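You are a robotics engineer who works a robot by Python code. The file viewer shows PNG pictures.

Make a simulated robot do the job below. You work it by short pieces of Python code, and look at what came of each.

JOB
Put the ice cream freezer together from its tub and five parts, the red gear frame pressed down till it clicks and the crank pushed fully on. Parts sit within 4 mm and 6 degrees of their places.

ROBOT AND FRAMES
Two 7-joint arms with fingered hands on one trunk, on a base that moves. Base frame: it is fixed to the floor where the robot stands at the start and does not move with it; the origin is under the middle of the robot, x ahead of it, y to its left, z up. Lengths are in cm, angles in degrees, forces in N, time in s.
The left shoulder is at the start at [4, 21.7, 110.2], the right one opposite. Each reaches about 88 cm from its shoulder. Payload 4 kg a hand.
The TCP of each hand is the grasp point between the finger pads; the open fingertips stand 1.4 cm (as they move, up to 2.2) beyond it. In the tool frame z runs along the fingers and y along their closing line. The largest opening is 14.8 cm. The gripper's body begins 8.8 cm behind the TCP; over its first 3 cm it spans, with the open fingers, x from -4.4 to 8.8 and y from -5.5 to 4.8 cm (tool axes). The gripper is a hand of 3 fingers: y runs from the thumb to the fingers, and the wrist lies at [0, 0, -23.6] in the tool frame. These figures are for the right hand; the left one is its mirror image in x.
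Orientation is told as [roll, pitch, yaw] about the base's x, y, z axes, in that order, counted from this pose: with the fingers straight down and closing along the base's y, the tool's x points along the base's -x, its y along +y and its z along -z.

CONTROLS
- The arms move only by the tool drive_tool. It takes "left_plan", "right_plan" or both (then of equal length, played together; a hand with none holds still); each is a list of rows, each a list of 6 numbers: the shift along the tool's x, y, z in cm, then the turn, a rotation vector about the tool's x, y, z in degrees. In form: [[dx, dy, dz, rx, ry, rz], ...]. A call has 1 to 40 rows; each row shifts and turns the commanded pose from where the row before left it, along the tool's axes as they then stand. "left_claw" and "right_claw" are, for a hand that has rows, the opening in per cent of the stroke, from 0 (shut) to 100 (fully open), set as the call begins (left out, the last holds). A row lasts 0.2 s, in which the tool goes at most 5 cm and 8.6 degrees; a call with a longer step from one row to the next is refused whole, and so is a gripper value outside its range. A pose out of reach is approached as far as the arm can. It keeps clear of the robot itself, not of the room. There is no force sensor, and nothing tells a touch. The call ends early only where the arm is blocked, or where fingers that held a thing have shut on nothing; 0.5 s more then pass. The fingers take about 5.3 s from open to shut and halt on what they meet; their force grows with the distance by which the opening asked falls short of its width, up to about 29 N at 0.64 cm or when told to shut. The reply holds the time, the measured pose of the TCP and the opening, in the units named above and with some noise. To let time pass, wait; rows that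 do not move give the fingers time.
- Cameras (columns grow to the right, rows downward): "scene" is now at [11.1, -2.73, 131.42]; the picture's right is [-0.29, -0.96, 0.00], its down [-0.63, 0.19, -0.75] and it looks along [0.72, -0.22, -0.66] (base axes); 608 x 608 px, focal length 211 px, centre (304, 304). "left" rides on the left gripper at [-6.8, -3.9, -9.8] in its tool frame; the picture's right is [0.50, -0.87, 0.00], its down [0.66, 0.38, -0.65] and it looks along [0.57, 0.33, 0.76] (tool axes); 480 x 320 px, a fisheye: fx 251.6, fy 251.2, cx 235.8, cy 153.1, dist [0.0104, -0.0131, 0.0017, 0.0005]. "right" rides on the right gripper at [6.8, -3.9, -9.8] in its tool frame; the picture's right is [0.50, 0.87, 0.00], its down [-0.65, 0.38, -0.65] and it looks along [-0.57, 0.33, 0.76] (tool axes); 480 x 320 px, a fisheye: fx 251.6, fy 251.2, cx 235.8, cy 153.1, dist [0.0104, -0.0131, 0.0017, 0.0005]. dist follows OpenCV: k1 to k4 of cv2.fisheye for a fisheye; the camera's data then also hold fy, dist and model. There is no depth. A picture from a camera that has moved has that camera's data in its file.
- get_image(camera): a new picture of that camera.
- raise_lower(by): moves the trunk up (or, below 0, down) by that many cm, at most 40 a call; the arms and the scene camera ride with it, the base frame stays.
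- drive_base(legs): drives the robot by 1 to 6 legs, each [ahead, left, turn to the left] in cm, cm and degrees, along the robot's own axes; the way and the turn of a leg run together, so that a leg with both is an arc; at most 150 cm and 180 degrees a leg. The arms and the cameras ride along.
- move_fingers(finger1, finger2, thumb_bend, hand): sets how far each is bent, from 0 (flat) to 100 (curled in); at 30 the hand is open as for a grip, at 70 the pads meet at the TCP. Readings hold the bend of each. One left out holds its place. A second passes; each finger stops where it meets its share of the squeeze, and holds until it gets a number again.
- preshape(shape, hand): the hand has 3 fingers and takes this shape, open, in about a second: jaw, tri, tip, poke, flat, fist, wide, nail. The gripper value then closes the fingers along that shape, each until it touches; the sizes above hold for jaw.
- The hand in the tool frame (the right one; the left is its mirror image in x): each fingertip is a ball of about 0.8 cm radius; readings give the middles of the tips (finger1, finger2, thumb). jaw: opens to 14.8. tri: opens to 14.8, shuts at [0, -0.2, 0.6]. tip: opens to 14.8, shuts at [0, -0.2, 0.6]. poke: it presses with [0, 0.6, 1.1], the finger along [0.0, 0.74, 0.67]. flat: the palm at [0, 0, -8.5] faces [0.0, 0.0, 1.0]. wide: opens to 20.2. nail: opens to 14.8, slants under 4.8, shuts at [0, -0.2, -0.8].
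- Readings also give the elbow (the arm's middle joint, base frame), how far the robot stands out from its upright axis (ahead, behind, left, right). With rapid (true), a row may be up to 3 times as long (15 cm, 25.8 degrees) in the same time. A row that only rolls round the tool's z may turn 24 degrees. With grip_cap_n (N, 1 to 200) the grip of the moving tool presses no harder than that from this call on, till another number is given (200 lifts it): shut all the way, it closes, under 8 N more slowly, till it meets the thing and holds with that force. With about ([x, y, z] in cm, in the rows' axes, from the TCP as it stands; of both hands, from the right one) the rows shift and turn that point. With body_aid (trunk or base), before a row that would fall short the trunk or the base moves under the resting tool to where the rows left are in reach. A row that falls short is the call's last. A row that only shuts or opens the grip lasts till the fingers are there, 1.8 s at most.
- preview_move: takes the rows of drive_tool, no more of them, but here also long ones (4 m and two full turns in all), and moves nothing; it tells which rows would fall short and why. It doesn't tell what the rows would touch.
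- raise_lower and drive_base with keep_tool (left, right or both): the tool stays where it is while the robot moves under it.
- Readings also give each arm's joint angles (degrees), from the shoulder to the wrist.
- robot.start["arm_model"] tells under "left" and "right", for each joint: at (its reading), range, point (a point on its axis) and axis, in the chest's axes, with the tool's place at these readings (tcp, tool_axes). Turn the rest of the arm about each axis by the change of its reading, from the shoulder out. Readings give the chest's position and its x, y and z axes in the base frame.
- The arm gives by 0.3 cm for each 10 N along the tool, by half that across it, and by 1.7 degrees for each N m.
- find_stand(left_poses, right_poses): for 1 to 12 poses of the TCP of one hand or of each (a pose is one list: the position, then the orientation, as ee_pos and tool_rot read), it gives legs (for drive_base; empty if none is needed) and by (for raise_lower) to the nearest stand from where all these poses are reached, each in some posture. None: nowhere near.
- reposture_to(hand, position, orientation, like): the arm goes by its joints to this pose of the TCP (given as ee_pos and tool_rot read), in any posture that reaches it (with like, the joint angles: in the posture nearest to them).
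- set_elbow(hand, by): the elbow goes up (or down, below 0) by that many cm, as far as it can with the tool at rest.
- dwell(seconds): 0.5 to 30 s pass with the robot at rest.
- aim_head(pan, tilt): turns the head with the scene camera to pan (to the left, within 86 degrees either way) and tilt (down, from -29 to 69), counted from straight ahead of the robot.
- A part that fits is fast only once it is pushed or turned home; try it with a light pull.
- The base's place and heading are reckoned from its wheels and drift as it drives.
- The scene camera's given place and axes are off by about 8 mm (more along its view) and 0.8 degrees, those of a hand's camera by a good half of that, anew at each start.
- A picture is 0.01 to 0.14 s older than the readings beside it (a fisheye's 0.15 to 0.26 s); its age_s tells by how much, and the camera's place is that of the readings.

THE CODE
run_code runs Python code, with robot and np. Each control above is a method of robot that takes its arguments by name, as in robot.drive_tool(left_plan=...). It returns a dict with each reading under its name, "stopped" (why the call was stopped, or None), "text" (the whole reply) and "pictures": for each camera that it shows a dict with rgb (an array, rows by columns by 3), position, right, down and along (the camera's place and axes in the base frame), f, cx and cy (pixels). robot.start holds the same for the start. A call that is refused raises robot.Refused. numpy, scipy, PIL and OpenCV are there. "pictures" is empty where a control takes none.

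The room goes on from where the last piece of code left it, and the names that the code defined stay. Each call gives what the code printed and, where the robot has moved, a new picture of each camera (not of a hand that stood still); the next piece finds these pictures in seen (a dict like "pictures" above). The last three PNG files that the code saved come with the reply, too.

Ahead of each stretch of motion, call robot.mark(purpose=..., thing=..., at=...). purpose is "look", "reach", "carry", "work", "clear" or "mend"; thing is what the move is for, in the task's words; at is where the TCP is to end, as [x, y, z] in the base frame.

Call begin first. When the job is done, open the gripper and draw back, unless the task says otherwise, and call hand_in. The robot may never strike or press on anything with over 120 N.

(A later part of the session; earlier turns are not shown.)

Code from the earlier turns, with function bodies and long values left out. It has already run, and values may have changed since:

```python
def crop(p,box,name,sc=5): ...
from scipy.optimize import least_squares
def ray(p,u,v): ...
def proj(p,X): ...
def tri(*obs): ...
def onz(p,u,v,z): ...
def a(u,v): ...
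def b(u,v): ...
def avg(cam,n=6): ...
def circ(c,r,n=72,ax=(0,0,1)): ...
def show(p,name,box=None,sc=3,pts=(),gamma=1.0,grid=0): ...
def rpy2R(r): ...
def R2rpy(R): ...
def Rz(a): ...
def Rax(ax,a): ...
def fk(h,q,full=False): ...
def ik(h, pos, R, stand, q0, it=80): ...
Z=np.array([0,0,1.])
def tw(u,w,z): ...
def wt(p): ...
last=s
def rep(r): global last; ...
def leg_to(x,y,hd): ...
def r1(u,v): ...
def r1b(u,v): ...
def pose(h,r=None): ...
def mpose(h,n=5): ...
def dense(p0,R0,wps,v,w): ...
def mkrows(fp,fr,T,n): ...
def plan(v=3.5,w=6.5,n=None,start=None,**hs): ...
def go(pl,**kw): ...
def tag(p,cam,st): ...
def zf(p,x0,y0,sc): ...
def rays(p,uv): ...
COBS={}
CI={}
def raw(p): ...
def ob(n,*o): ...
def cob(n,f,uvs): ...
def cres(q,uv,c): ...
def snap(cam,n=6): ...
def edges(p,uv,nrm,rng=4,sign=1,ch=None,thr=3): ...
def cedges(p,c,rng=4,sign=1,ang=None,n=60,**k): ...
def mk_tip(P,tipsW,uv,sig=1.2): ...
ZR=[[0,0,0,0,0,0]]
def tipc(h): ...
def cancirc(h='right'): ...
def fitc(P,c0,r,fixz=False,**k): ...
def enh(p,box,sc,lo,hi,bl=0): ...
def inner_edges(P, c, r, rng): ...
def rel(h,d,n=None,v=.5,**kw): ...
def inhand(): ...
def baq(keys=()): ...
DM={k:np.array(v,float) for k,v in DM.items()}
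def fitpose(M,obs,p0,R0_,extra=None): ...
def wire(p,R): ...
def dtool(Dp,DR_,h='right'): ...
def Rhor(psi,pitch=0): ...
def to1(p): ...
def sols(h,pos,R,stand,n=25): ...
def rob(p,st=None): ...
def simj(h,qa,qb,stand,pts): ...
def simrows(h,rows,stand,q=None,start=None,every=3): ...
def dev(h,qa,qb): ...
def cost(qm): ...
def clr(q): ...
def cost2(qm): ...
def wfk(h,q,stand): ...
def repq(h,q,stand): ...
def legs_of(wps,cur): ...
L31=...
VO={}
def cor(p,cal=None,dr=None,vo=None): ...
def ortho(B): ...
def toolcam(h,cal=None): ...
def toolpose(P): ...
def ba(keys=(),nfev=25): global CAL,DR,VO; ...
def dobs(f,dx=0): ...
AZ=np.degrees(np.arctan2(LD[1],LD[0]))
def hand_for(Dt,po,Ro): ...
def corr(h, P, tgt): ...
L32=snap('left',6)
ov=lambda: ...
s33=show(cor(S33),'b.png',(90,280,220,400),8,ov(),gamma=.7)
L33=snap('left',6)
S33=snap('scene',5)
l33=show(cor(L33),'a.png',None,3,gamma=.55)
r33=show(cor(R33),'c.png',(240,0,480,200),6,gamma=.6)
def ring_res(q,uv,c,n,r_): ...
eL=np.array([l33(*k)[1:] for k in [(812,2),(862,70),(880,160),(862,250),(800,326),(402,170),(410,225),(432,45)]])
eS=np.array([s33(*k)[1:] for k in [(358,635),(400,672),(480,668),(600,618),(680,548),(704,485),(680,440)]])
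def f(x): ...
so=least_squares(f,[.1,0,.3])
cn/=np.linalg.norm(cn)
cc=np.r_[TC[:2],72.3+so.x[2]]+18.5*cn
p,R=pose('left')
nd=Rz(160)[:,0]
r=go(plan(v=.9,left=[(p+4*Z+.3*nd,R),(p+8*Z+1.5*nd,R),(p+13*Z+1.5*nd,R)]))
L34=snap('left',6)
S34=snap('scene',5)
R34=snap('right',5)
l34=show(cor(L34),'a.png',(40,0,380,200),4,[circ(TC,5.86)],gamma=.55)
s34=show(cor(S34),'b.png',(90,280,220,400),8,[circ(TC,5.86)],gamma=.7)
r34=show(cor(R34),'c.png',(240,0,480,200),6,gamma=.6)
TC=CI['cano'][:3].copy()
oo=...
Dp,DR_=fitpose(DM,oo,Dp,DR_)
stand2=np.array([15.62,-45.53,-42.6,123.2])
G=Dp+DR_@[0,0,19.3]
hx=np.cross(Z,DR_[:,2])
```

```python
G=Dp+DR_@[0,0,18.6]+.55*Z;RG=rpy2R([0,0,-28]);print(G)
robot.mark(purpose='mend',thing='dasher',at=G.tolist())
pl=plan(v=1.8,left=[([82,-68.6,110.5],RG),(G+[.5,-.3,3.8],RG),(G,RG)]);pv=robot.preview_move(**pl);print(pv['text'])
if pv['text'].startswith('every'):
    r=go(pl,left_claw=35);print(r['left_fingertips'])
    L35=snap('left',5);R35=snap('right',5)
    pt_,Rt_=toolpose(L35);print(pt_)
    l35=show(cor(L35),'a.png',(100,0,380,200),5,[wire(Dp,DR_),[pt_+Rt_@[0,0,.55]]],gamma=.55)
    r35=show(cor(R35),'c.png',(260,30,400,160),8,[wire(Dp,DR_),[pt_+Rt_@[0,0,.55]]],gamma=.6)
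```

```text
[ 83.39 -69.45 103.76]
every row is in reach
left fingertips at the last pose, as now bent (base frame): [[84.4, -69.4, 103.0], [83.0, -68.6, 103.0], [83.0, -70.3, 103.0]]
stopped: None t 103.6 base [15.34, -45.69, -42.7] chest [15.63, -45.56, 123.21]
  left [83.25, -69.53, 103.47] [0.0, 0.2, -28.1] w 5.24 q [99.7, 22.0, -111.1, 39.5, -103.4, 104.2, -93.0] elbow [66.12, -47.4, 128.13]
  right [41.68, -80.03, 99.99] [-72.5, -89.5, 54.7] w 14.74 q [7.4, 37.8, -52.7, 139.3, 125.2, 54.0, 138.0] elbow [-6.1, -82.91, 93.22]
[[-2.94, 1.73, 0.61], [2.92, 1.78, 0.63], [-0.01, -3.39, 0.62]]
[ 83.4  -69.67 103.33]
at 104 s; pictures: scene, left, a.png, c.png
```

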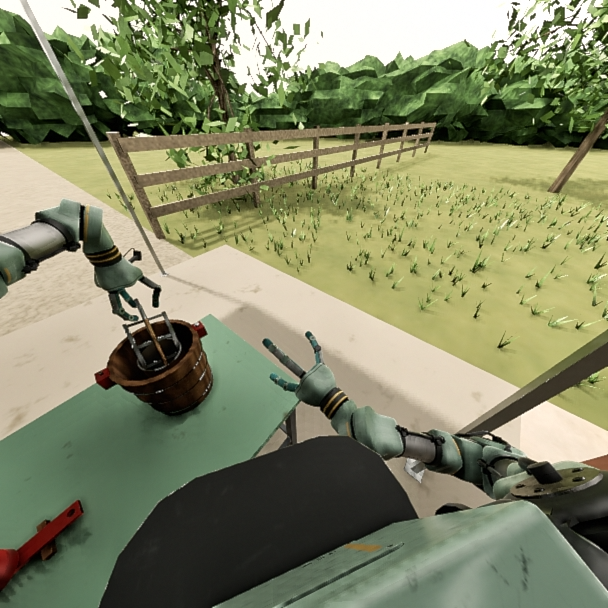

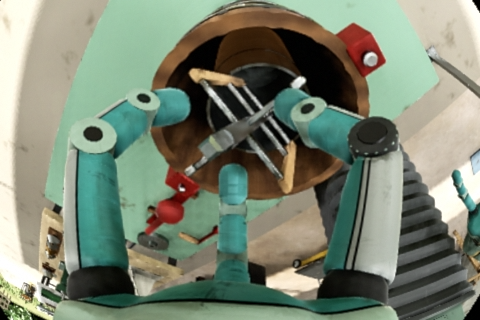

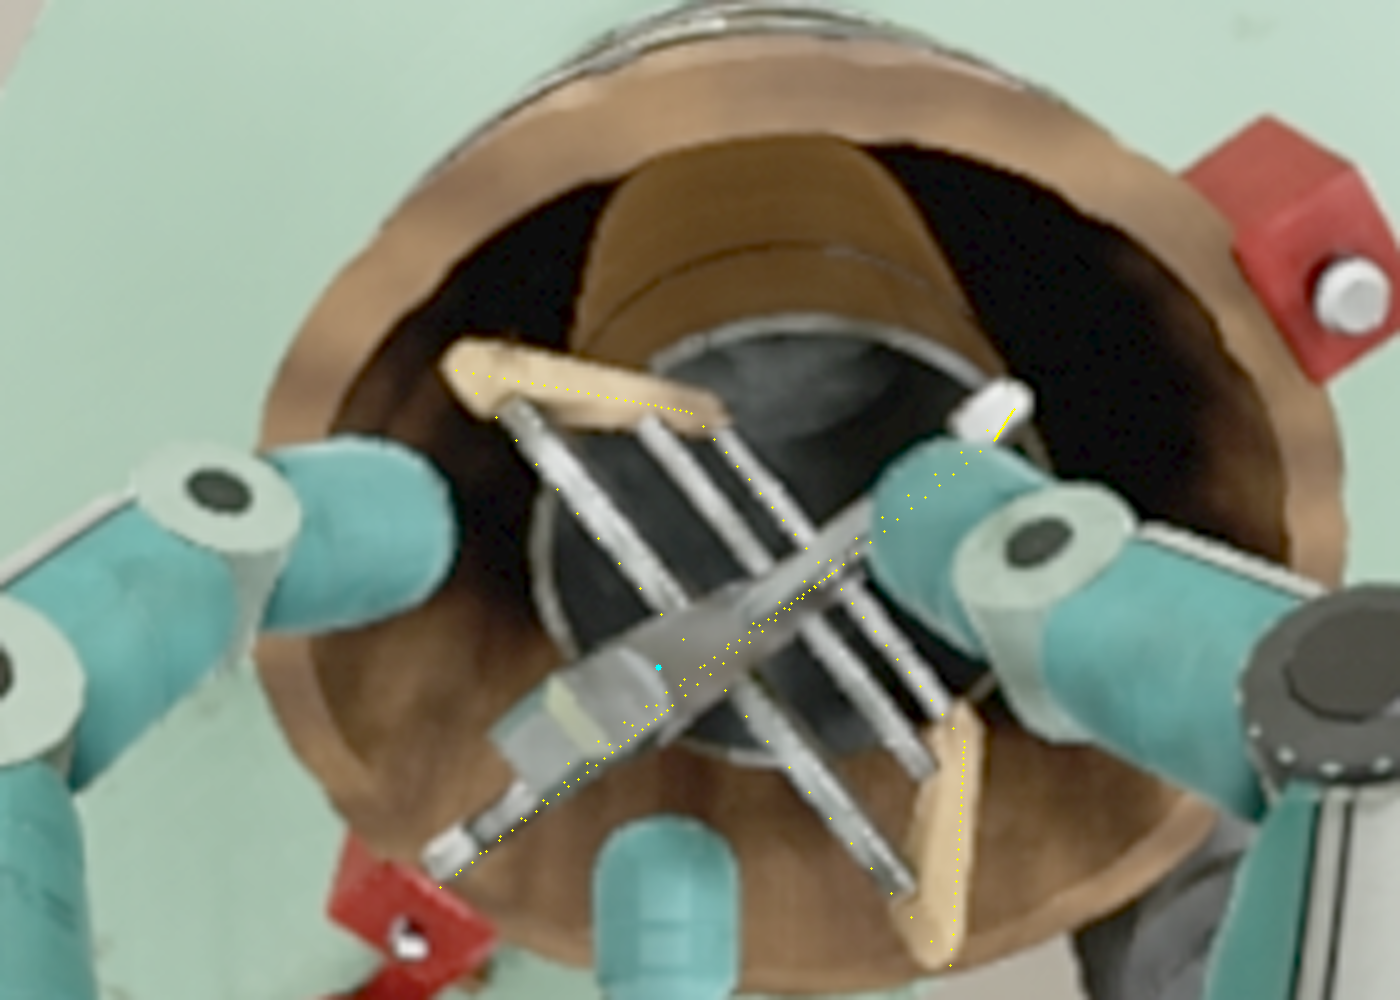

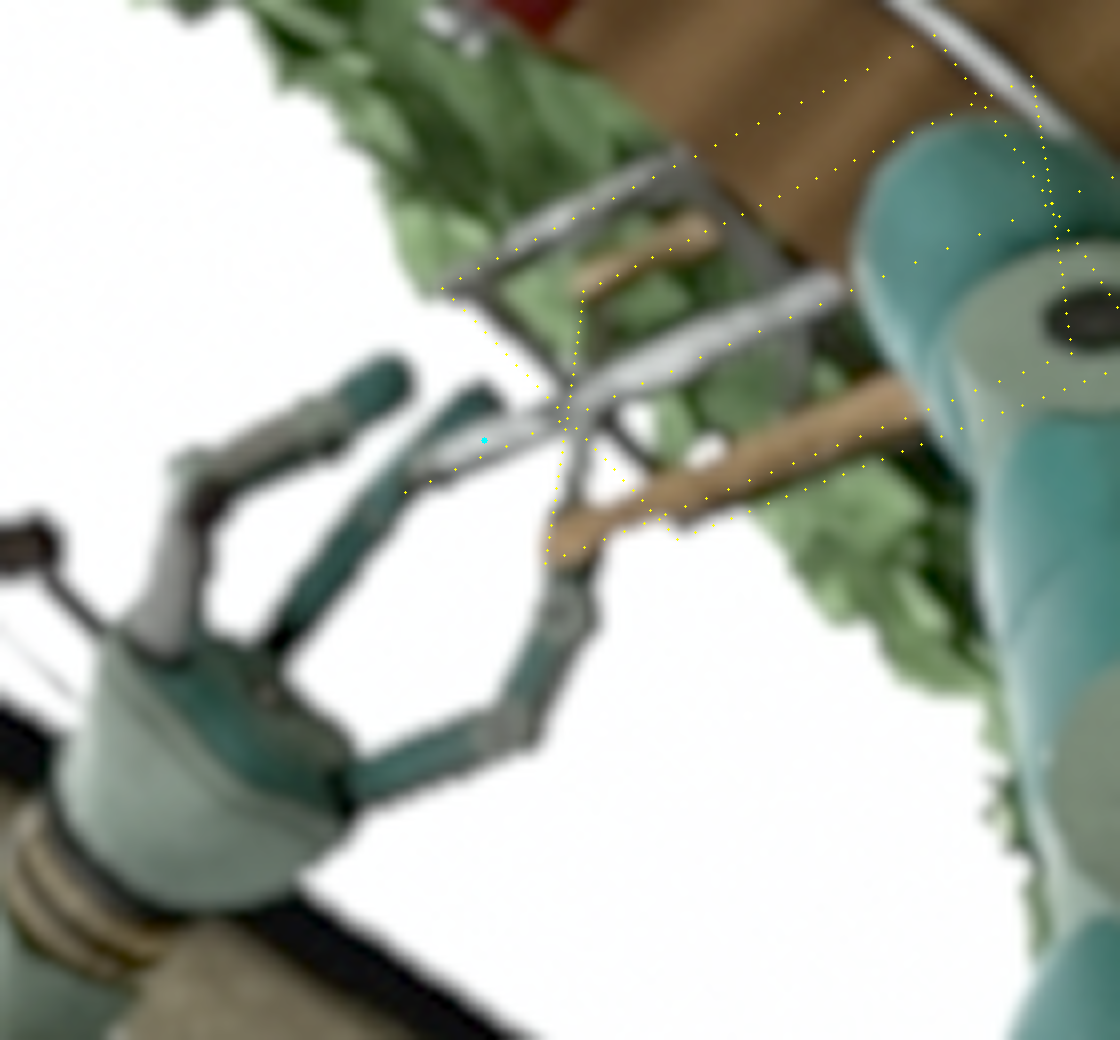

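```python
ob('pinR',l35(1355,300));ob('pinL',l35(408,942));ob('lugL2',l35(326,913));ob('lugR2',l35(1351,160))
e=cedges(L35,CI['rimo'],rng=4,sign=1,ch=(0,1,0),ang=[(-5,15),(45,62),(105,150),(200,240)]);COBS['rimo'].append((L35,e))
cob('cano',l35,[(645,362),(720,323),(810,313),(900,330),(975,375),(531,560),(545,635),(538,495),(760,766),(700,752)])
cob('rim',l35,[(380,360),(470,250),(600,182),(900,143),(1000,170),(1120,235),(1220,340),(1275,460)])
ba('pinR pinL rimo rim cano cup'.split());TC=CI['cano'][:3].copy()
DM['sq']=np.array([0,0,19.55])
oo2=oo+[('dtop',l35(522,748)),('j3',l35(712,650)),('j2',l35(783,597)),('j1',l35(828,562)),('d7',l35(452,352)),('d4',l35(948,962)),('d3',l35(428,868)),('d8',l35(1025,390)),('d6',l35(972,728))]
for rw in (5.1,5.25,5.4):
    for k in ('d4','d6'):DM[k][1]=rw
    for k in ('d5','d7'):DM[k][1]=-rw
    Dp,DR_=fitpose(DM,oo2,Dp,DR_)
    pt_,Rt_=toolpose(L35);v=DR_.T@(pt_+Rt_@[0,0,.55]-Dp);print(rw,v,DR_@np.r_[v[:2],0],Dp+DR_@DM['d6']-TC)
```

```text
pinR [ 74.29 -77.47  94.35] +- [0.09 0.07 0.09] [0.9 0.7 0.6 0.2 1.  0.5]
pinL [ 80.96 -53.67  94.32] +- [0.09 0.09 0.09] [0.6 0.7 0.7 0.7 0.3 0.1 0.5]
rimo [ 77.6  -65.56  93.37  11.44] +- [0.07 0.07 0.09 0.04] [0.39, 0.37, 0.6, 0.33, 0.75]
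rim [ 77.62 -65.58  93.37  10.  ] +- [0.07 0.07 0.09 0.04] [0.58, 0.21, 0.59]
cano [ 77.58 -65.62  90.7    5.86] +- [0.07 0.07 0.1  0.02] [0.65, 0.21, 0.44, 0.65]
cup [ 77.6  -65.65  74.51   1.31] +- [0.09 0.08 0.2  0.03] [0.51]
scene [ 0.17  0.29  0.56 -0.04  0.42 -0.52] +- [0.32 0.34 0.2  0.25 0.2  0.14]
left [ 0.34  0.09 -0.57 -0.59 -0.34 -0.15] +- [0.06 0.05 0.06 0.13 0.18 0.15]
right [-0.04  0.31  0.2  -0.39  0.59 -0.18] +- [0.04 0.04 0.05 0.07 0.08 0.08]
2 {0: array([-0.06, -0.17,  0.43]), 1: array([-0.02,  0.05,  0.36]), 2: array([-0.03, -0.02, -0.12]), 3: array([0., 0., 0.])}
res [ 0.9 -1.4 -1.5 -0.7 -1.6 -0.9  3.1 -1.4  0.   0.5 -0.7  0.7 -0.  -0.6  0.4 -0.1 -0.4  1.4 -0.6 -1.  -0.5 -0.8 -0.8 -0.6 -0.4 -1.2  4.4 -0.  -0.3 -1.4  1.2
 -0.6  0.7  1.1 -0.1  1.2 -1.8 -1.   1.   0.7 -3.7  1.8 -0.8  1.1]
5.1 [-0.31 -0.05 18.26] [-0.04 -0.3  -0.07] [-5.9   1.4   0.44]
res [ 1.  -1.3 -0.2  0.6 -1.  -0.3  3.  -1.5  0.2  0.5 -0.6  1.1  0.2 -0.8  0.6 -0.6 -0.2  1.3 -0.6 -0.9 -0.5 -0.7 -0.8 -0.5 -0.3 -1.   4.1 -0.2 -0.7 -1.7  0.8
 -0.9  0.4  0.8 -2.  -0.3 -0.6  0.   1.   0.6 -4.5  1.3 -0.2  1.6]
5.25 [-0.33 -0.03 18.3 ] [-0.06 -0.32 -0.06] [-6.    1.41  0.45]
res [ 0.8 -1.   0.6  1.8 -0.5  0.1  2.8 -1.7  0.5  0.5 -0.5  1.5  0.4 -0.9  0.9 -1.   0.1  1.2 -0.8 -0.7 -0.7 -0.5 -1.  -0.4 -0.3 -0.8  2.9 -0.4 -1.5 -1.9  0.2
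 -1.2 -0.1  0.4 -4.3 -1.7  0.2  1.1  0.7  0.5 -5.8  0.8  0.3  1.9]
5.4 [-0.37  0.02 18.32] [-0.11 -0.35 -0.05] [-6.09  1.42  0.45]
at 104 s; pictures: none, as the robot has not moved
```

```python
for k in ('d4','d6'):DM[k][1]=5.2
for k in ('d5','d7'):DM[k][1]=-5.2
rel('left',[.03,.22,.1],n=2,left_claw=3,grip_cap_n=14)
r=go(dict(left_plan=ZR*3));print(r['left_fingertips'],tipc('left'))
L36=snap('left',2);L36=snap('left',5)
l36=show(cor(L36),'a.png',(100,0,380,200),5,[wire(Dp,DR_)],gamma=.55)
```

```text
stopped: None t 104.5 base [15.34, -45.69, -42.7] chest [15.62, -45.57, 123.21]
  left [83.35, -69.24, 103.6] [0.0, 0.2, -28.1] w 1.43 q [100.0, 22.5, -111.2, 39.8, -103.4, 104.3, -93.3] elbow [65.89, -47.22, 127.91]
  right [41.68, -80.04, 99.99] [-72.4, -89.6, 54.5] w 14.74 q [7.4, 37.8, -52.7, 139.3, 125.2, 54.0, 138.0] elbow [-6.1, -82.91, 93.22]
stopped: None t 105.9 base [15.34, -45.69, -42.7] chest [15.63, -45.56, 123.21]
  left [83.33, -69.25, 103.62] [0.0, 0.3, -28.1] w 1.37 q [100.0, 22.3, -111.3, 39.5, -103.4, 104.5, -93.5] elbow [65.89, -47.22, 127.91]
  right [41.69, -80.02, 99.99] [-72.4, -89.6, 54.5] w 14.74 q [7.4, 37.8, -52.7, 139.3, 125.2, 54.0, 138.0] elbow [-6.1, -82.91, 93.22]
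[[-1.0, 0.58, 0.37], [1.12, 0.58, 0.53], [0.04, -1.28, 0.5]] [ 0.06 -0.05  1.23]
at 106 s; pictures: scene, left, a.png
```

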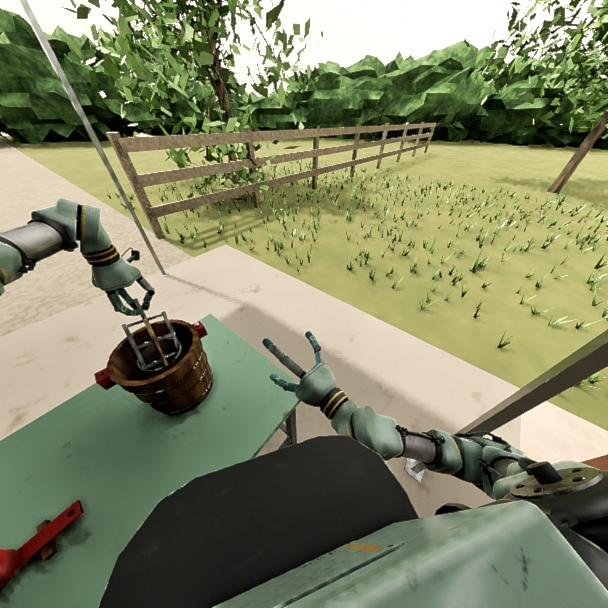

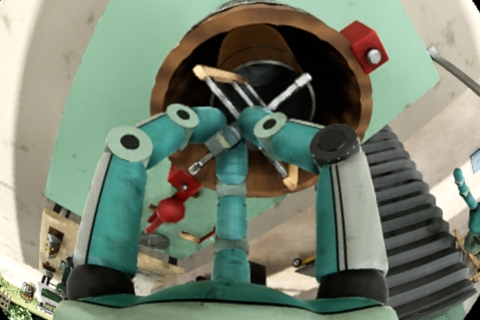

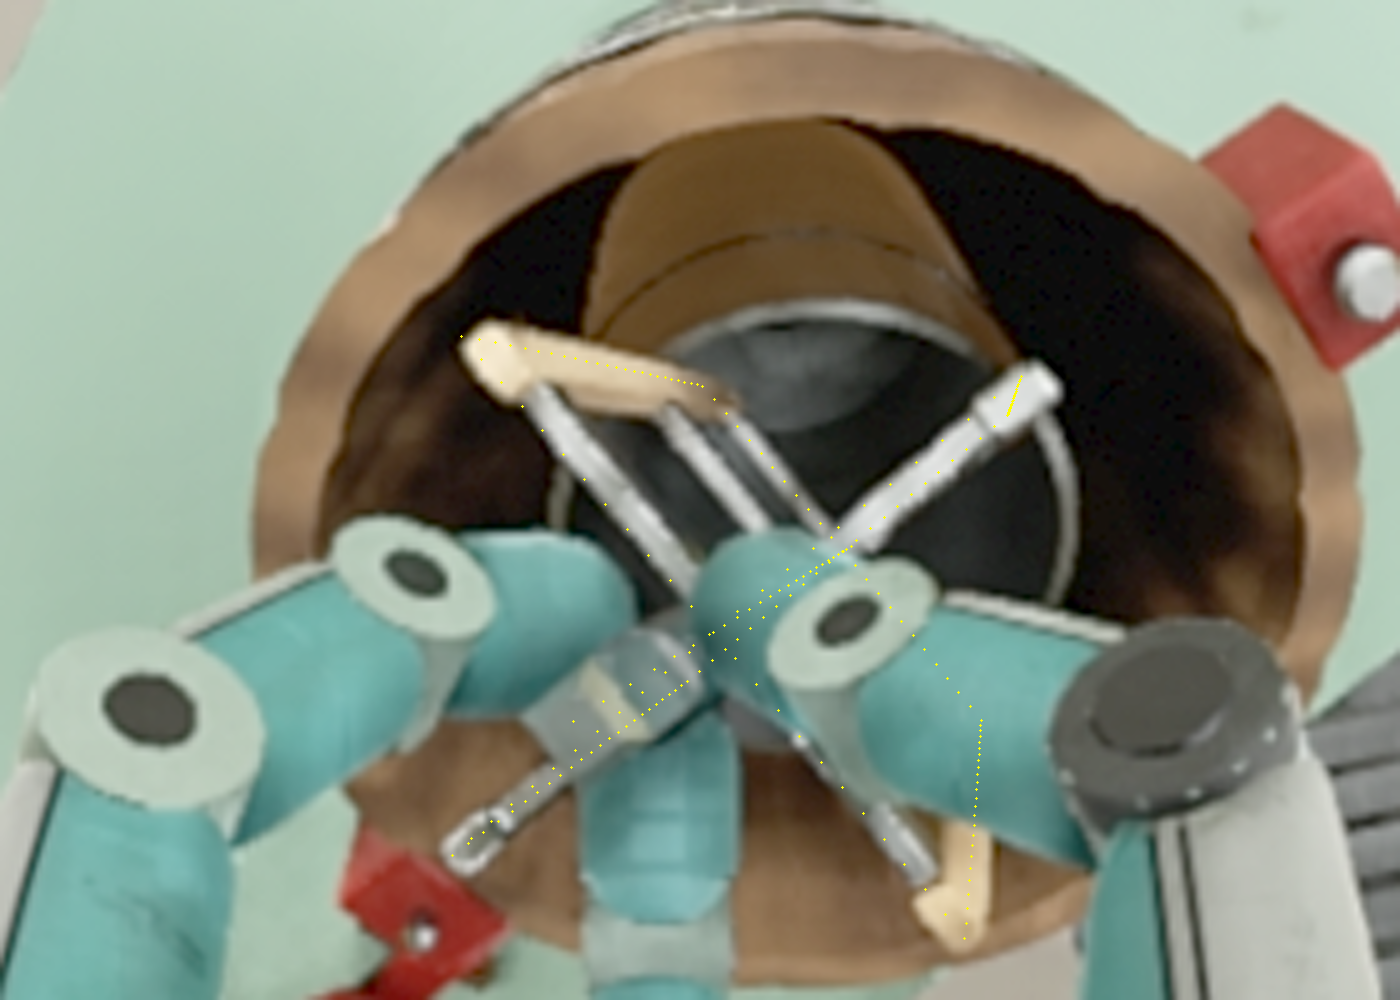

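```python
pt_,Rt_=toolpose(L36);p,R=pose('left');g0=pt_+Rt_@[0,0,.5];piv=Dp+DR_@DM['d6'];Lr=np.linalg.norm(g0-piv);print(g0-TC,Lr)
def onarc(xy): return np.r_[xy,piv[2]+np.sqrt(Lr**2-np.sum((xy-piv[:2])**2))]
e_=TC[:2]+[2.2,-.9]
wps=[(p+onarc(g0[:2]+f*(e_-g0[:2]))-g0,R) for f in (.33,.66,1)]
r=go(plan(v=.8,left=wps));print(r['left_fingertips'],tipc('left'))
L37=snap('left',2);L37=snap('left',5);R37=snap('right',5);S37=snap('scene',5)
l37=show(cor(L37),'a.png',(100,0,380,200),5,[circ(TC,5.86)],gamma=.55)
r37=show(cor(R37),'c.png',(260,30,400,160),8,gamma=.6)
s37=show(cor(S37),'b.png',(90,280,220,400),8,[circ(TC,5.86)],gamma=.7)
```

```text
[ 5.92 -3.71 12.37] 17.624433633769435
stopped: None t 108.0 base [15.34, -45.69, -42.7] chest [15.64, -45.55, 123.21]
  left [79.59, -66.35, 107.23] [0.0, 0.1, -28.1] w 1.36 q [107.0, 32.0, -110.5, 63.1, -105.1, 104.8, -80.5] elbow [67.6, -40.92, 131.55]
  right [41.7, -80.03, 99.99] [-72.0, -89.5, 54.2] w 14.74 q [7.4, 37.8, -52.7, 139.3, 125.2, 54.0, 138.0] elbow [-6.1, -82.91, 93.22]
[[-0.91, 0.48, 0.4], [0.93, 0.5, 0.42], [-0.06, -1.2, 0.57]] [ 0.02 -0.11  1.1 ]
at 108 s; pictures: scene, left, a.png, c.png, b.png
```

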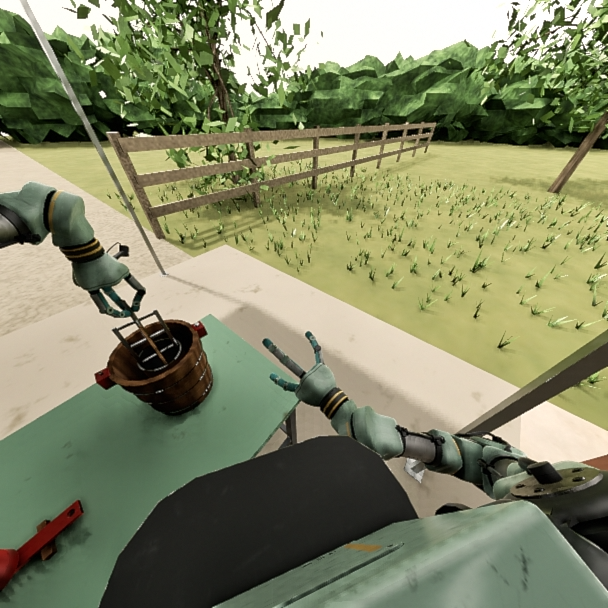

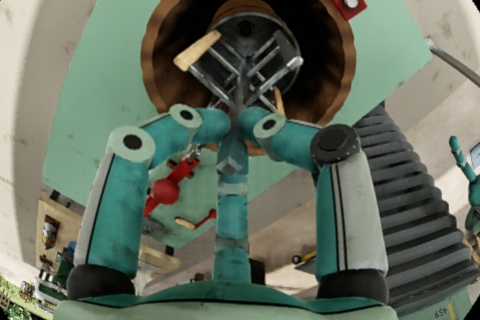

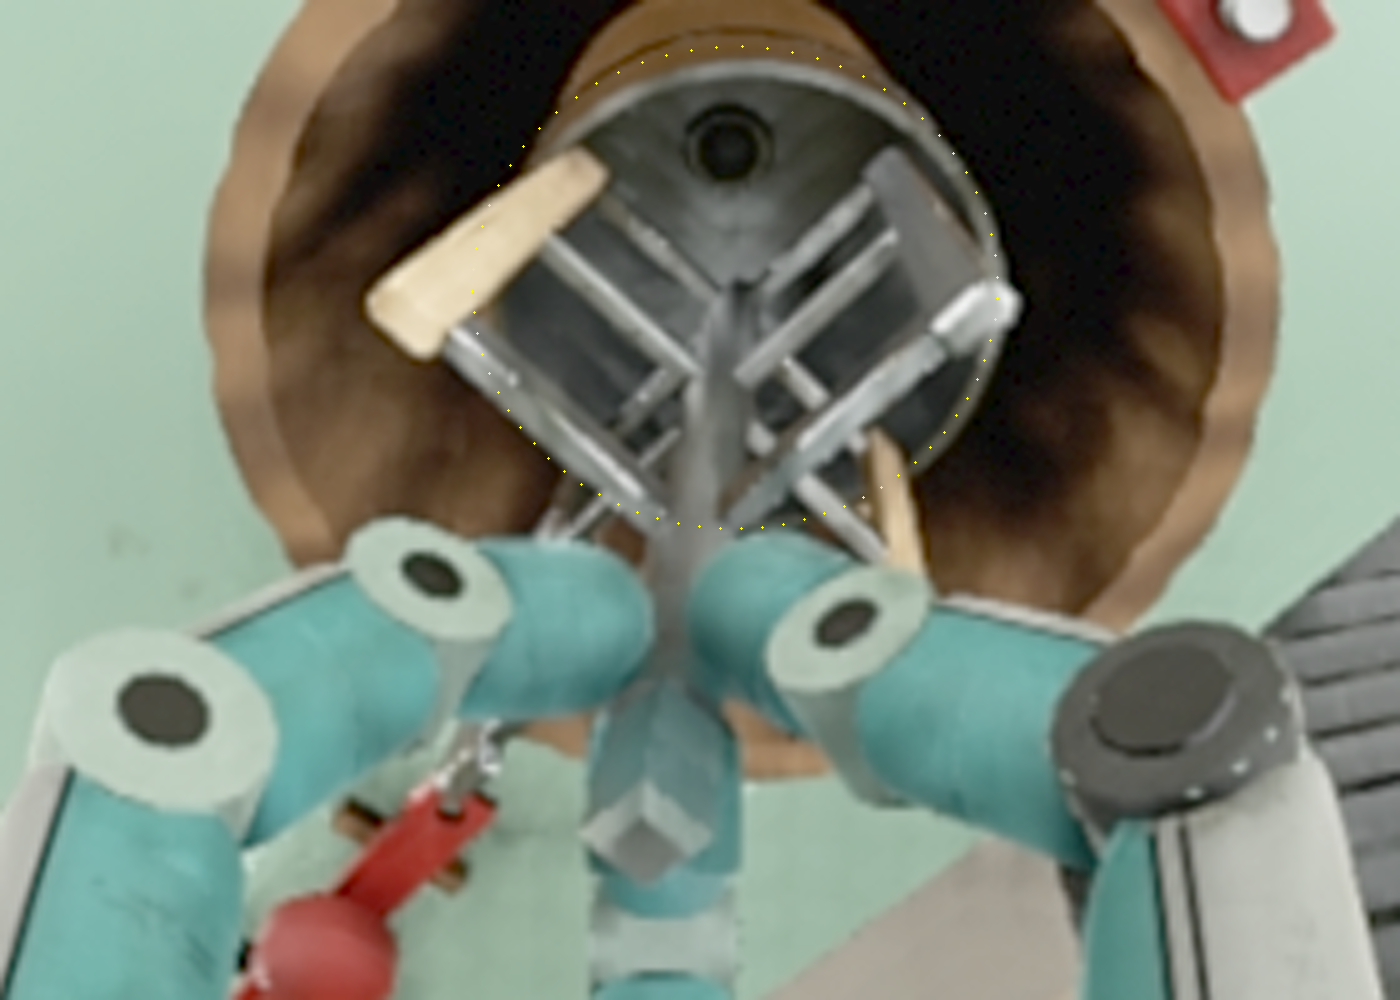

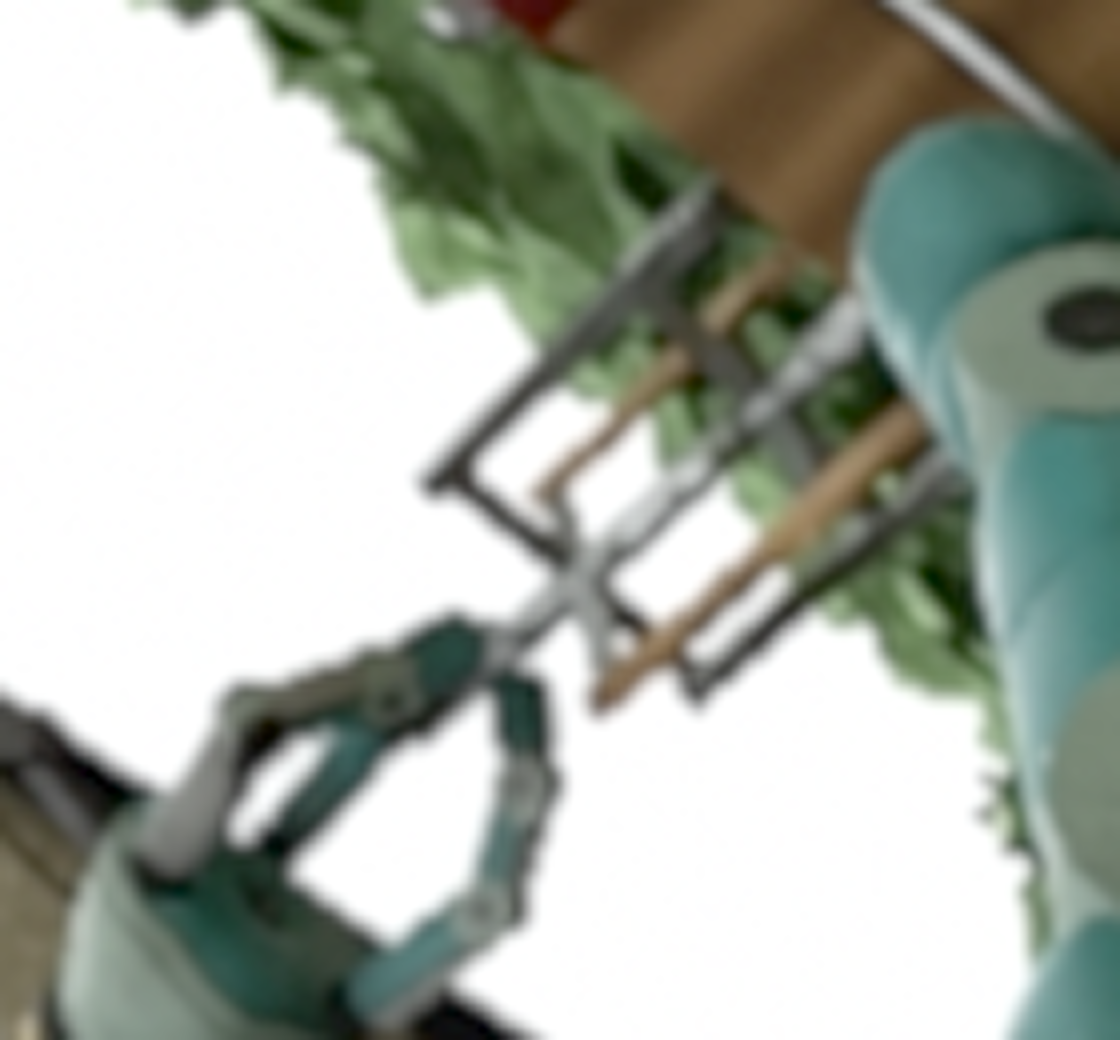

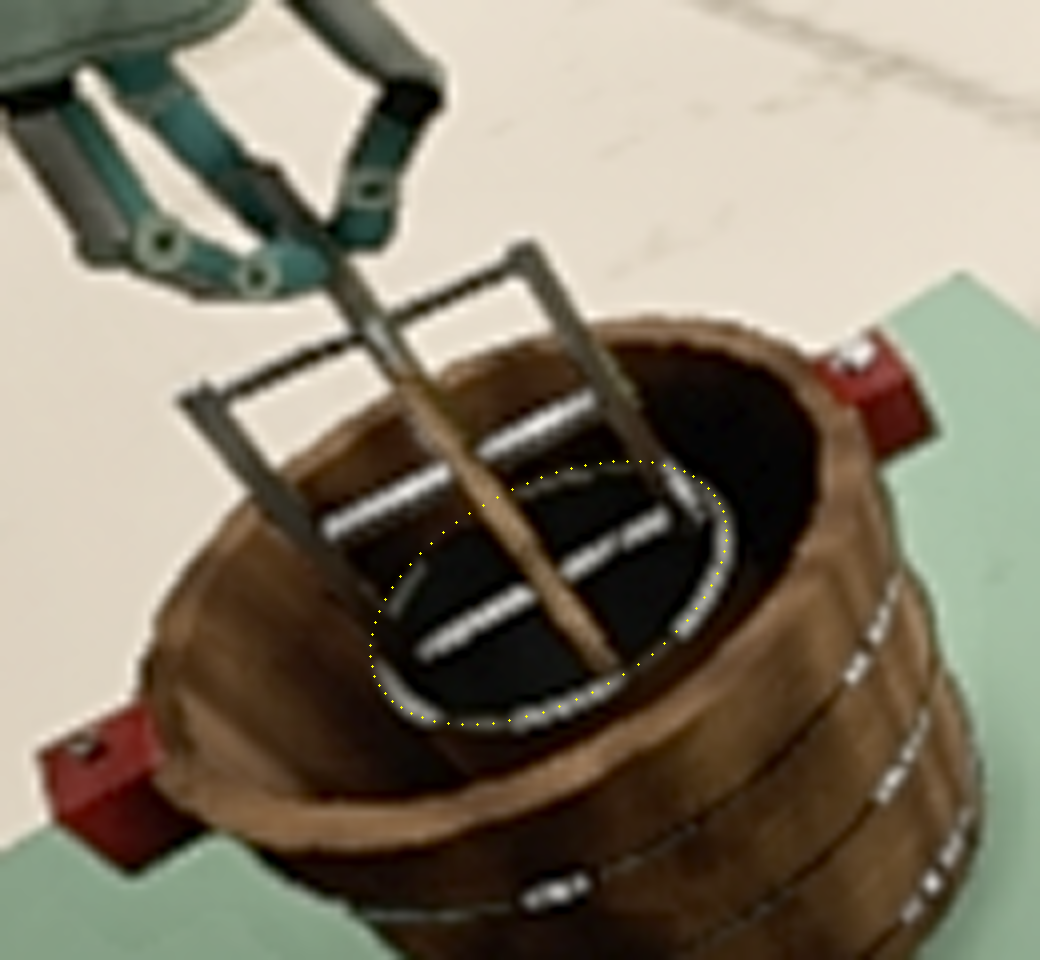

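```python
ob('pinR',l37(1260,10));ob('lugR1',l37(1340,30))
e=cedges(L37,CI['rimo'],rng=5,sign=1,ch=(0,1,0),ang=[(-15,55),(170,235)]);COBS['rimo'].append((L37,e))
cob('cano',l37,[(560,130),(640,78),(735,58),(830,70),(920,122),(975,190),(1002,265),(996,360),(965,430),(925,475)])
cob('cup',l37,[(692,145),(702,115),(728,103),(755,112),(768,145),(755,172),(728,182),(702,172)])
ba('pinR pinL rimo rim cano cup'.split());TC=CI['cano'][:3].copy();print(VO[id(L37)],VO[id(L32)],VO[id(L31)])
oo=[('dtop',l37(645,848)),('d7',l37(368,298)),('d8',l37(1018,290)),('d5',l37(578,148)),('d1',l37(892,148)),('d6',l37(885,430)),('d8',r37(420,487)),('d7',r37(535,497)),('d4',r37(598,712)),('d3',r37(697,706)),('j3',r37(583,578)),('d3',s37(177,402)),('d8',s37(528,238))]
Dp,DR_=fitpose(DM,oo,np.r_[TC[:2],88.5],Rz(75))
print('axis',DR_[:,2]*57.3,np.degrees(np.arctan2(DR_[1,0],DR_[0,0])))
for k in ('d1','d2','d5','d6','dbot','dtop'): X=Dp+DR_@DM[k];print(k,X-TC,np.hypot(*(X-TC)[:2]).round(2))
pt_,Rt_=toolpose(L37);print(pt_-TC,DR_.T@(pt_+Rt_@[0,0,.5]-Dp))
```

```text
pinR [ 74.19 -77.43  94.38] +- [0.08 0.07 0.08] [1.  0.6 0.7 0.1 0.7 0.2 0.6]
pinL [ 80.89 -53.65  94.35] +- [0.08 0.09 0.09] [0.5 0.7 0.6 0.8 0.3 0.1 0.4]
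rimo [ 77.53 -65.51  93.41  11.42] +- [0.07 0.07 0.09 0.04] [0.4, 0.35, 0.6, 0.33, 0.76, 1.51]
rim [ 77.53 -65.54  93.4   10.  ] +- [0.07 0.07 0.09 0.04] [0.58, 0.22, 0.61]
cano [ 77.5  -65.57  90.74   5.85] +- [0.07 0.07 0.1  0.02] [0.62, 0.21, 0.41, 0.64, 0.46]
cup [ 77.52 -65.64  74.45   1.33] +- [0.08 0.08 0.2  0.02] [0.35, 0.5]
scene [ 0.17  0.3   0.54 -0.05  0.42 -0.54] +- [0.32 0.34 0.2  0.25 0.2  0.14]
left [ 0.34  0.06 -0.56 -0.72 -0.34 -0.18] +- [0.06 0.05 0.05 0.13 0.17 0.15]
right [-0.04  0.33  0.19 -0.38  0.6  -0.18] +- [0.04 0.04 0.05 0.07 0.07 0.08]
2 {0: array([-0.06, -0.11,  0.4 ]), 1: array([-0.03,  0.11,  0.31]), 2: array([-0.07,  0.03, -0.15]), 3: array([0., 0., 0.])}
[-0.14 -0.13 -0.11 -0.01 -0.06 -0.06] [ 0.09  0.02  0.03 -0.02  0.04  0.02] [ 0.01 -0.08  0.    0.04  0.02  0.02]
res [ 0.6 -0.6  0.7 -0.2 -4.9  1.2 -2.9 -1.2  0.6 -1.1  1.3  2.8 -0.4 -0.3  0.2  0.2 -0.2  1.1  0.1  0.4  0.9 -0.1  0.1 -2.1 -0.1 -1.1]
axis [ 6.49 -2.89 56.86] 79.01424468721353
d1 [-0.66 -4.98 -0.91] 5.03
d2 [ 1.26  4.93 -0.68] 5.09
d5 [ 5.37 -0.99 -1.45] 5.46
d6 [-4.77  0.94 -0.19] 4.86
dbot [ 0.12  0.05 -2.41] 0.13
dtop [ 2.53 -1.02 18.68] 2.72
[ 2.43 -0.89 16.38] [ 0.02 -0.22 18.45]
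at 108 s; pictures: none, as the robot has not moved
```

```python
robot.mark(purpose='carry',thing='dasher',at=[float(TC[0]),float(TC[1]),92.3])
p,R=pose('left');d=(TC-pt_)*[1,1,0]
r=go(plan(v=.6,left=[(p+.08*d-1.2*Z,R),(p+.5*d-3*Z,R),(p+d-5*Z,R)]));print(r['left_fingertips'],tipc('left'))
L38=snap('left',2);L38=snap('left',5)
pt_,Rt_=toolpose(L38);print(pt_-TC)
l38=show(cor(L38),'a.png',(100,0,380,200),5,[circ(TC,5.86)],gamma=.5)
```

```text
stopped: None t 110.9 base [15.34, -45.69, -42.7] chest [15.65, -45.56, 123.21]
  left [77.38, -65.59, 102.33] [0.0, 0.1, -28.1] w 1.41 q [102.7, 35.6, -109.0, 73.5, -106.9, 98.6, -70.5] elbow [68.26, -39.01, 129.29]
  right [41.71, -80.03, 99.99] [-71.0, -89.5, 53.3] w 14.74 q [7.4, 37.8, -52.7, 139.3, 125.2, 54.0, 138.0] elbow [-6.1, -82.91, 93.22]
[[-0.88, 0.41, 0.43], [1.08, 0.52, 0.39], [-0.07, -1.19, 0.43]] [ 0.13 -0.08  1.12]
[-0.04 -0.04 11.41]
at 111 s; pictures: scene, left, a.png
```

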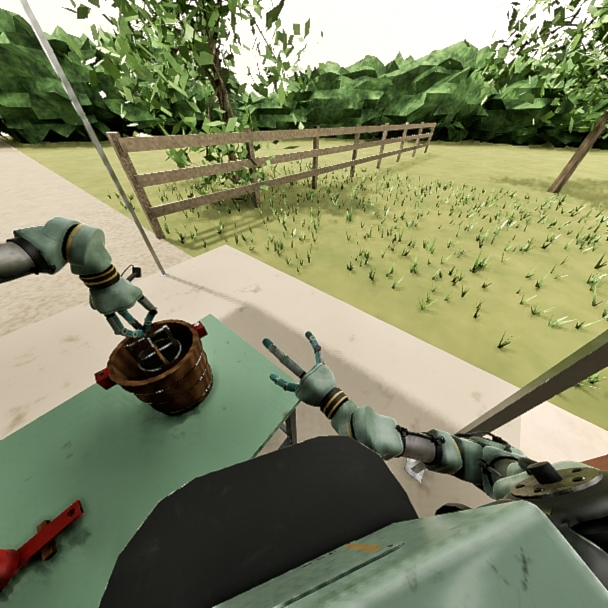

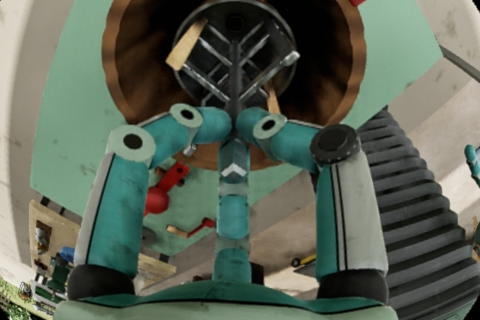

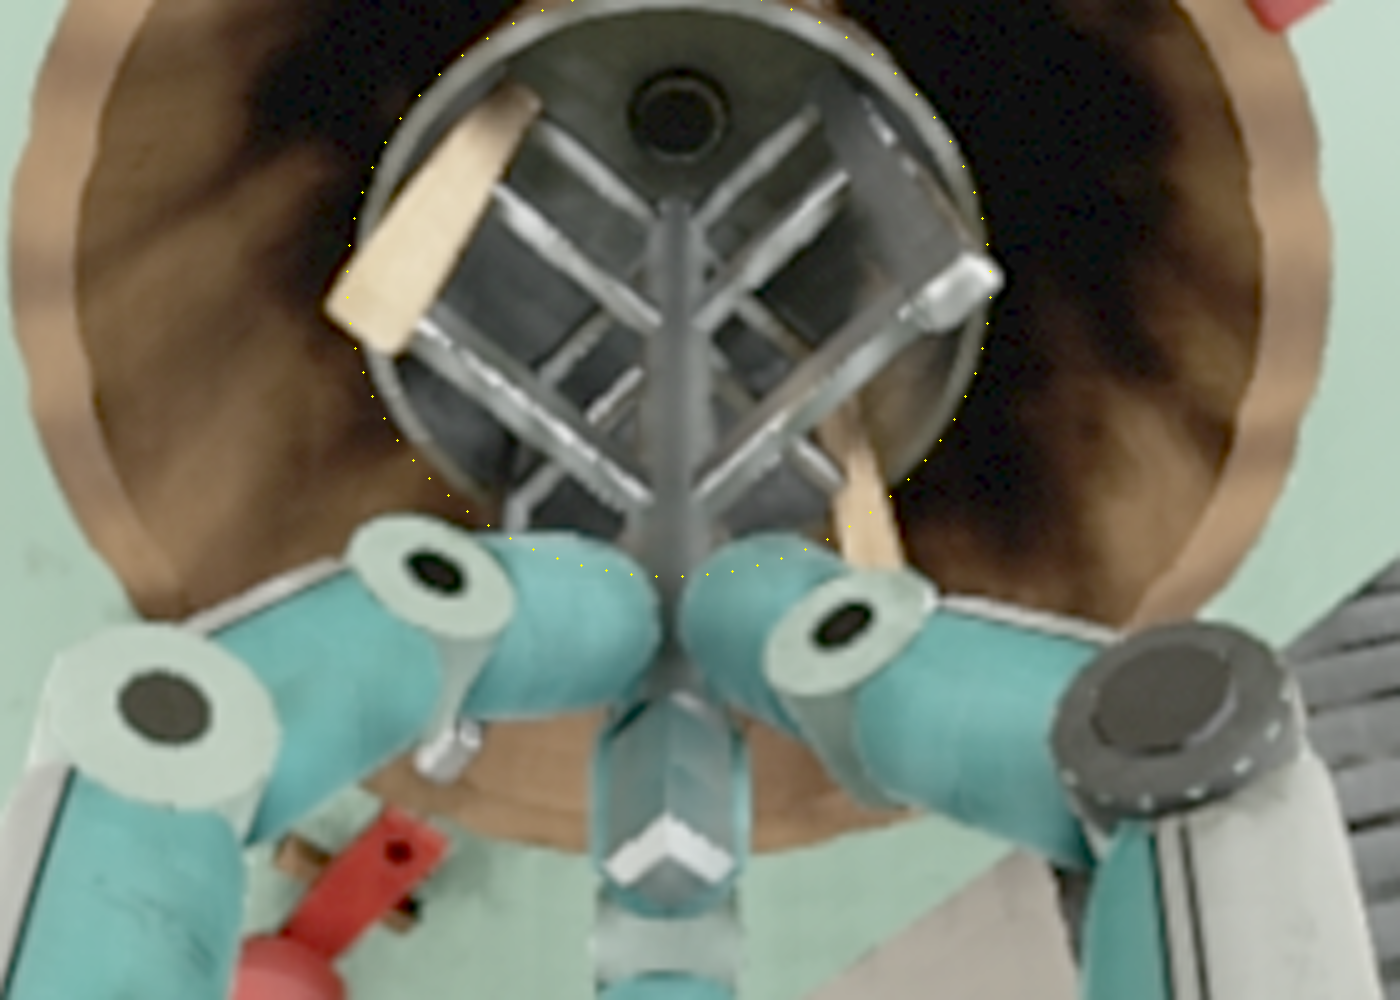

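```python
oo=[('dtop',l38(670,878)),('d7',l38(328,305)),('d8',l38(993,265)),('d5',l38(512,85)),('d1',l38(832,75))]
Dp,DR_=fitpose(DM,oo,np.r_[TC[:2],83.5],Rz(78));az=np.degrees(np.arctan2(DR_[1,0],DR_[0,0]));print(Dp,DR_[:,2]*57.3,az)
p,R=pose('left');R1_=Rz(AZ-az)@R
r=go(plan(v=1.3,left=[(p-7.5*Z,R1_),(p-9.0*Z,R1_)]));print(r['left_fingertips'])
L39=snap('left',2);L39=snap('left',5)
pt_,Rt_=toolpose(L39);print(pt_,pt_-TC)
l39=show(cor(L39),'a.png',(100,0,380,200),5,[circ(TC,5.86)],gamma=.5)
```

```text
res [ 0.4  0.4  0.4 -1.1 -1.6  0.2 -1.5  0.8  3.4 -0.5]
[ 76.94 -65.46  83.6 ] [ 1.11 -0.96 57.28] 80.66887723635807
stopped: None t 113.2 base [15.34, -45.69, -42.7] chest [15.66, -45.56, 123.21]
  left [77.34, -65.31, 93.21] [-0.1, 0.4, -34.0] w 1.43 q [93.0, 35.4, -108.7, 72.4, -108.3, 89.0, -72.1] elbow [69.11, -39.62, 123.81]
  right [41.71, -80.02, 99.98] [-70.6, -89.4, 53.0] w 14.74 q [7.4, 37.8, -52.7, 139.3, 125.2, 54.0, 138.0] elbow [-6.1, -82.91, 93.22]
[[-1.01, 0.42, 0.42], [1.05, 0.41, 0.34], [0.03, -1.08, 0.37]]
[ 77.34 -65.38  93.06] [-0.17  0.19  2.32]
at 113 s; pictures: scene, left, a.png
```

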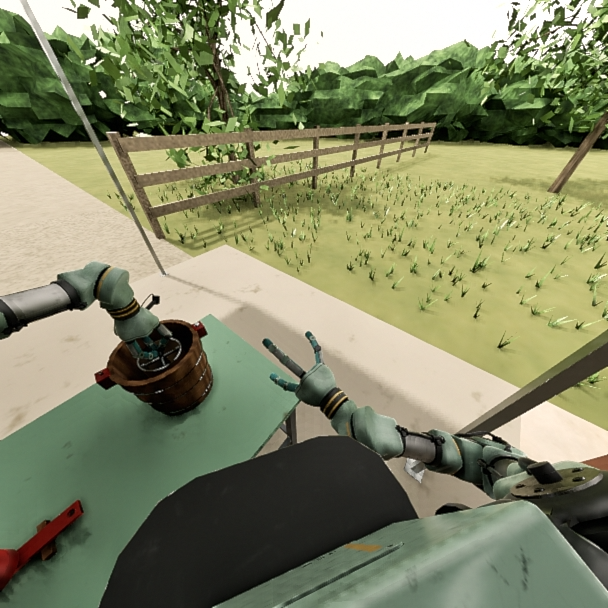

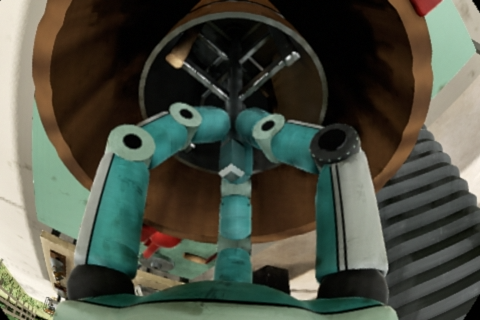

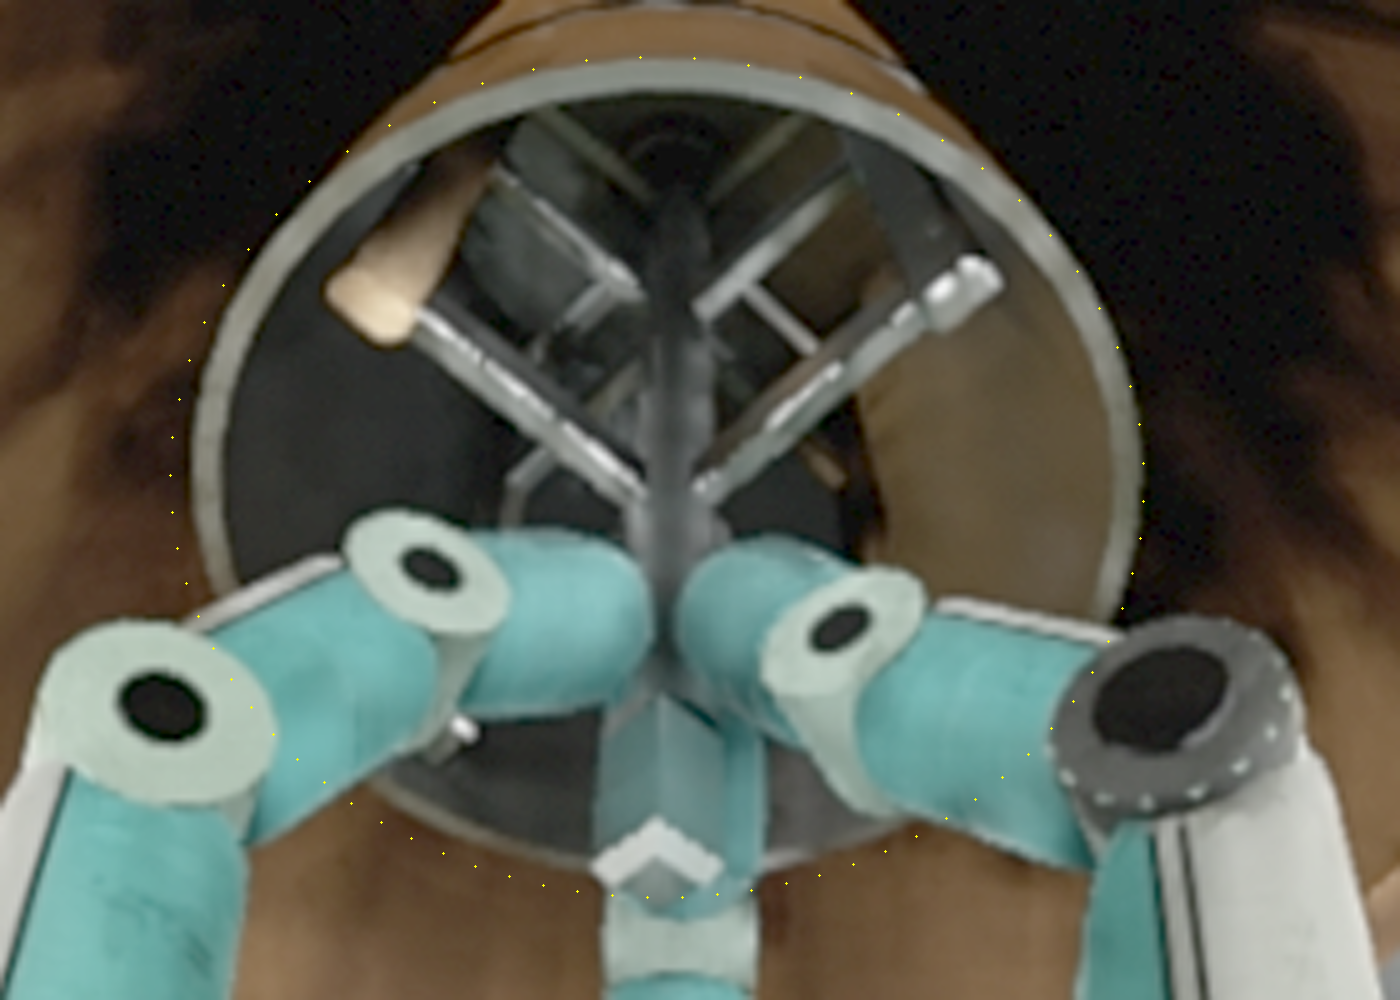

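```python
r=rel('left',[.05,-.05,-1.0],v=.3);print(r['left_fingertips'])
L40=snap('left',2);L40=snap('left',5)
pt_,Rt_=toolpose(L40);print(pt_,pt_-TC)
l40=show(cor(L40),'a.png',(100,0,380,200),5,[circ(TC,5.86)],gamma=.5)
```

```text
stopped: None t 114.3 base [15.34, -45.69, -42.7] chest [15.59, -45.53, 123.21]
  left [77.38, -65.48, 92.45] [-0.1, 0.2, -34.0] w 1.43 q [92.1, 35.0, -108.6, 71.7, -108.3, 88.2, -72.1] elbow [68.91, -39.78, 123.38]
  right [41.66, -80.01, 100.01] [-74.8, -89.6, 57.0] w 14.74 q [7.4, 37.8, -52.7, 139.3, 125.2, 54.0, 138.0] elbow [-6.1, -82.91, 93.22]
[[-1.06, 0.43, 0.4], [0.98, 0.52, 0.39], [0.03, -1.08, 0.37]]
[ 77.49 -65.55  92.42] [-0.01  0.01  1.68]
at 114 s; pictures: scene, right, left, a.png
```

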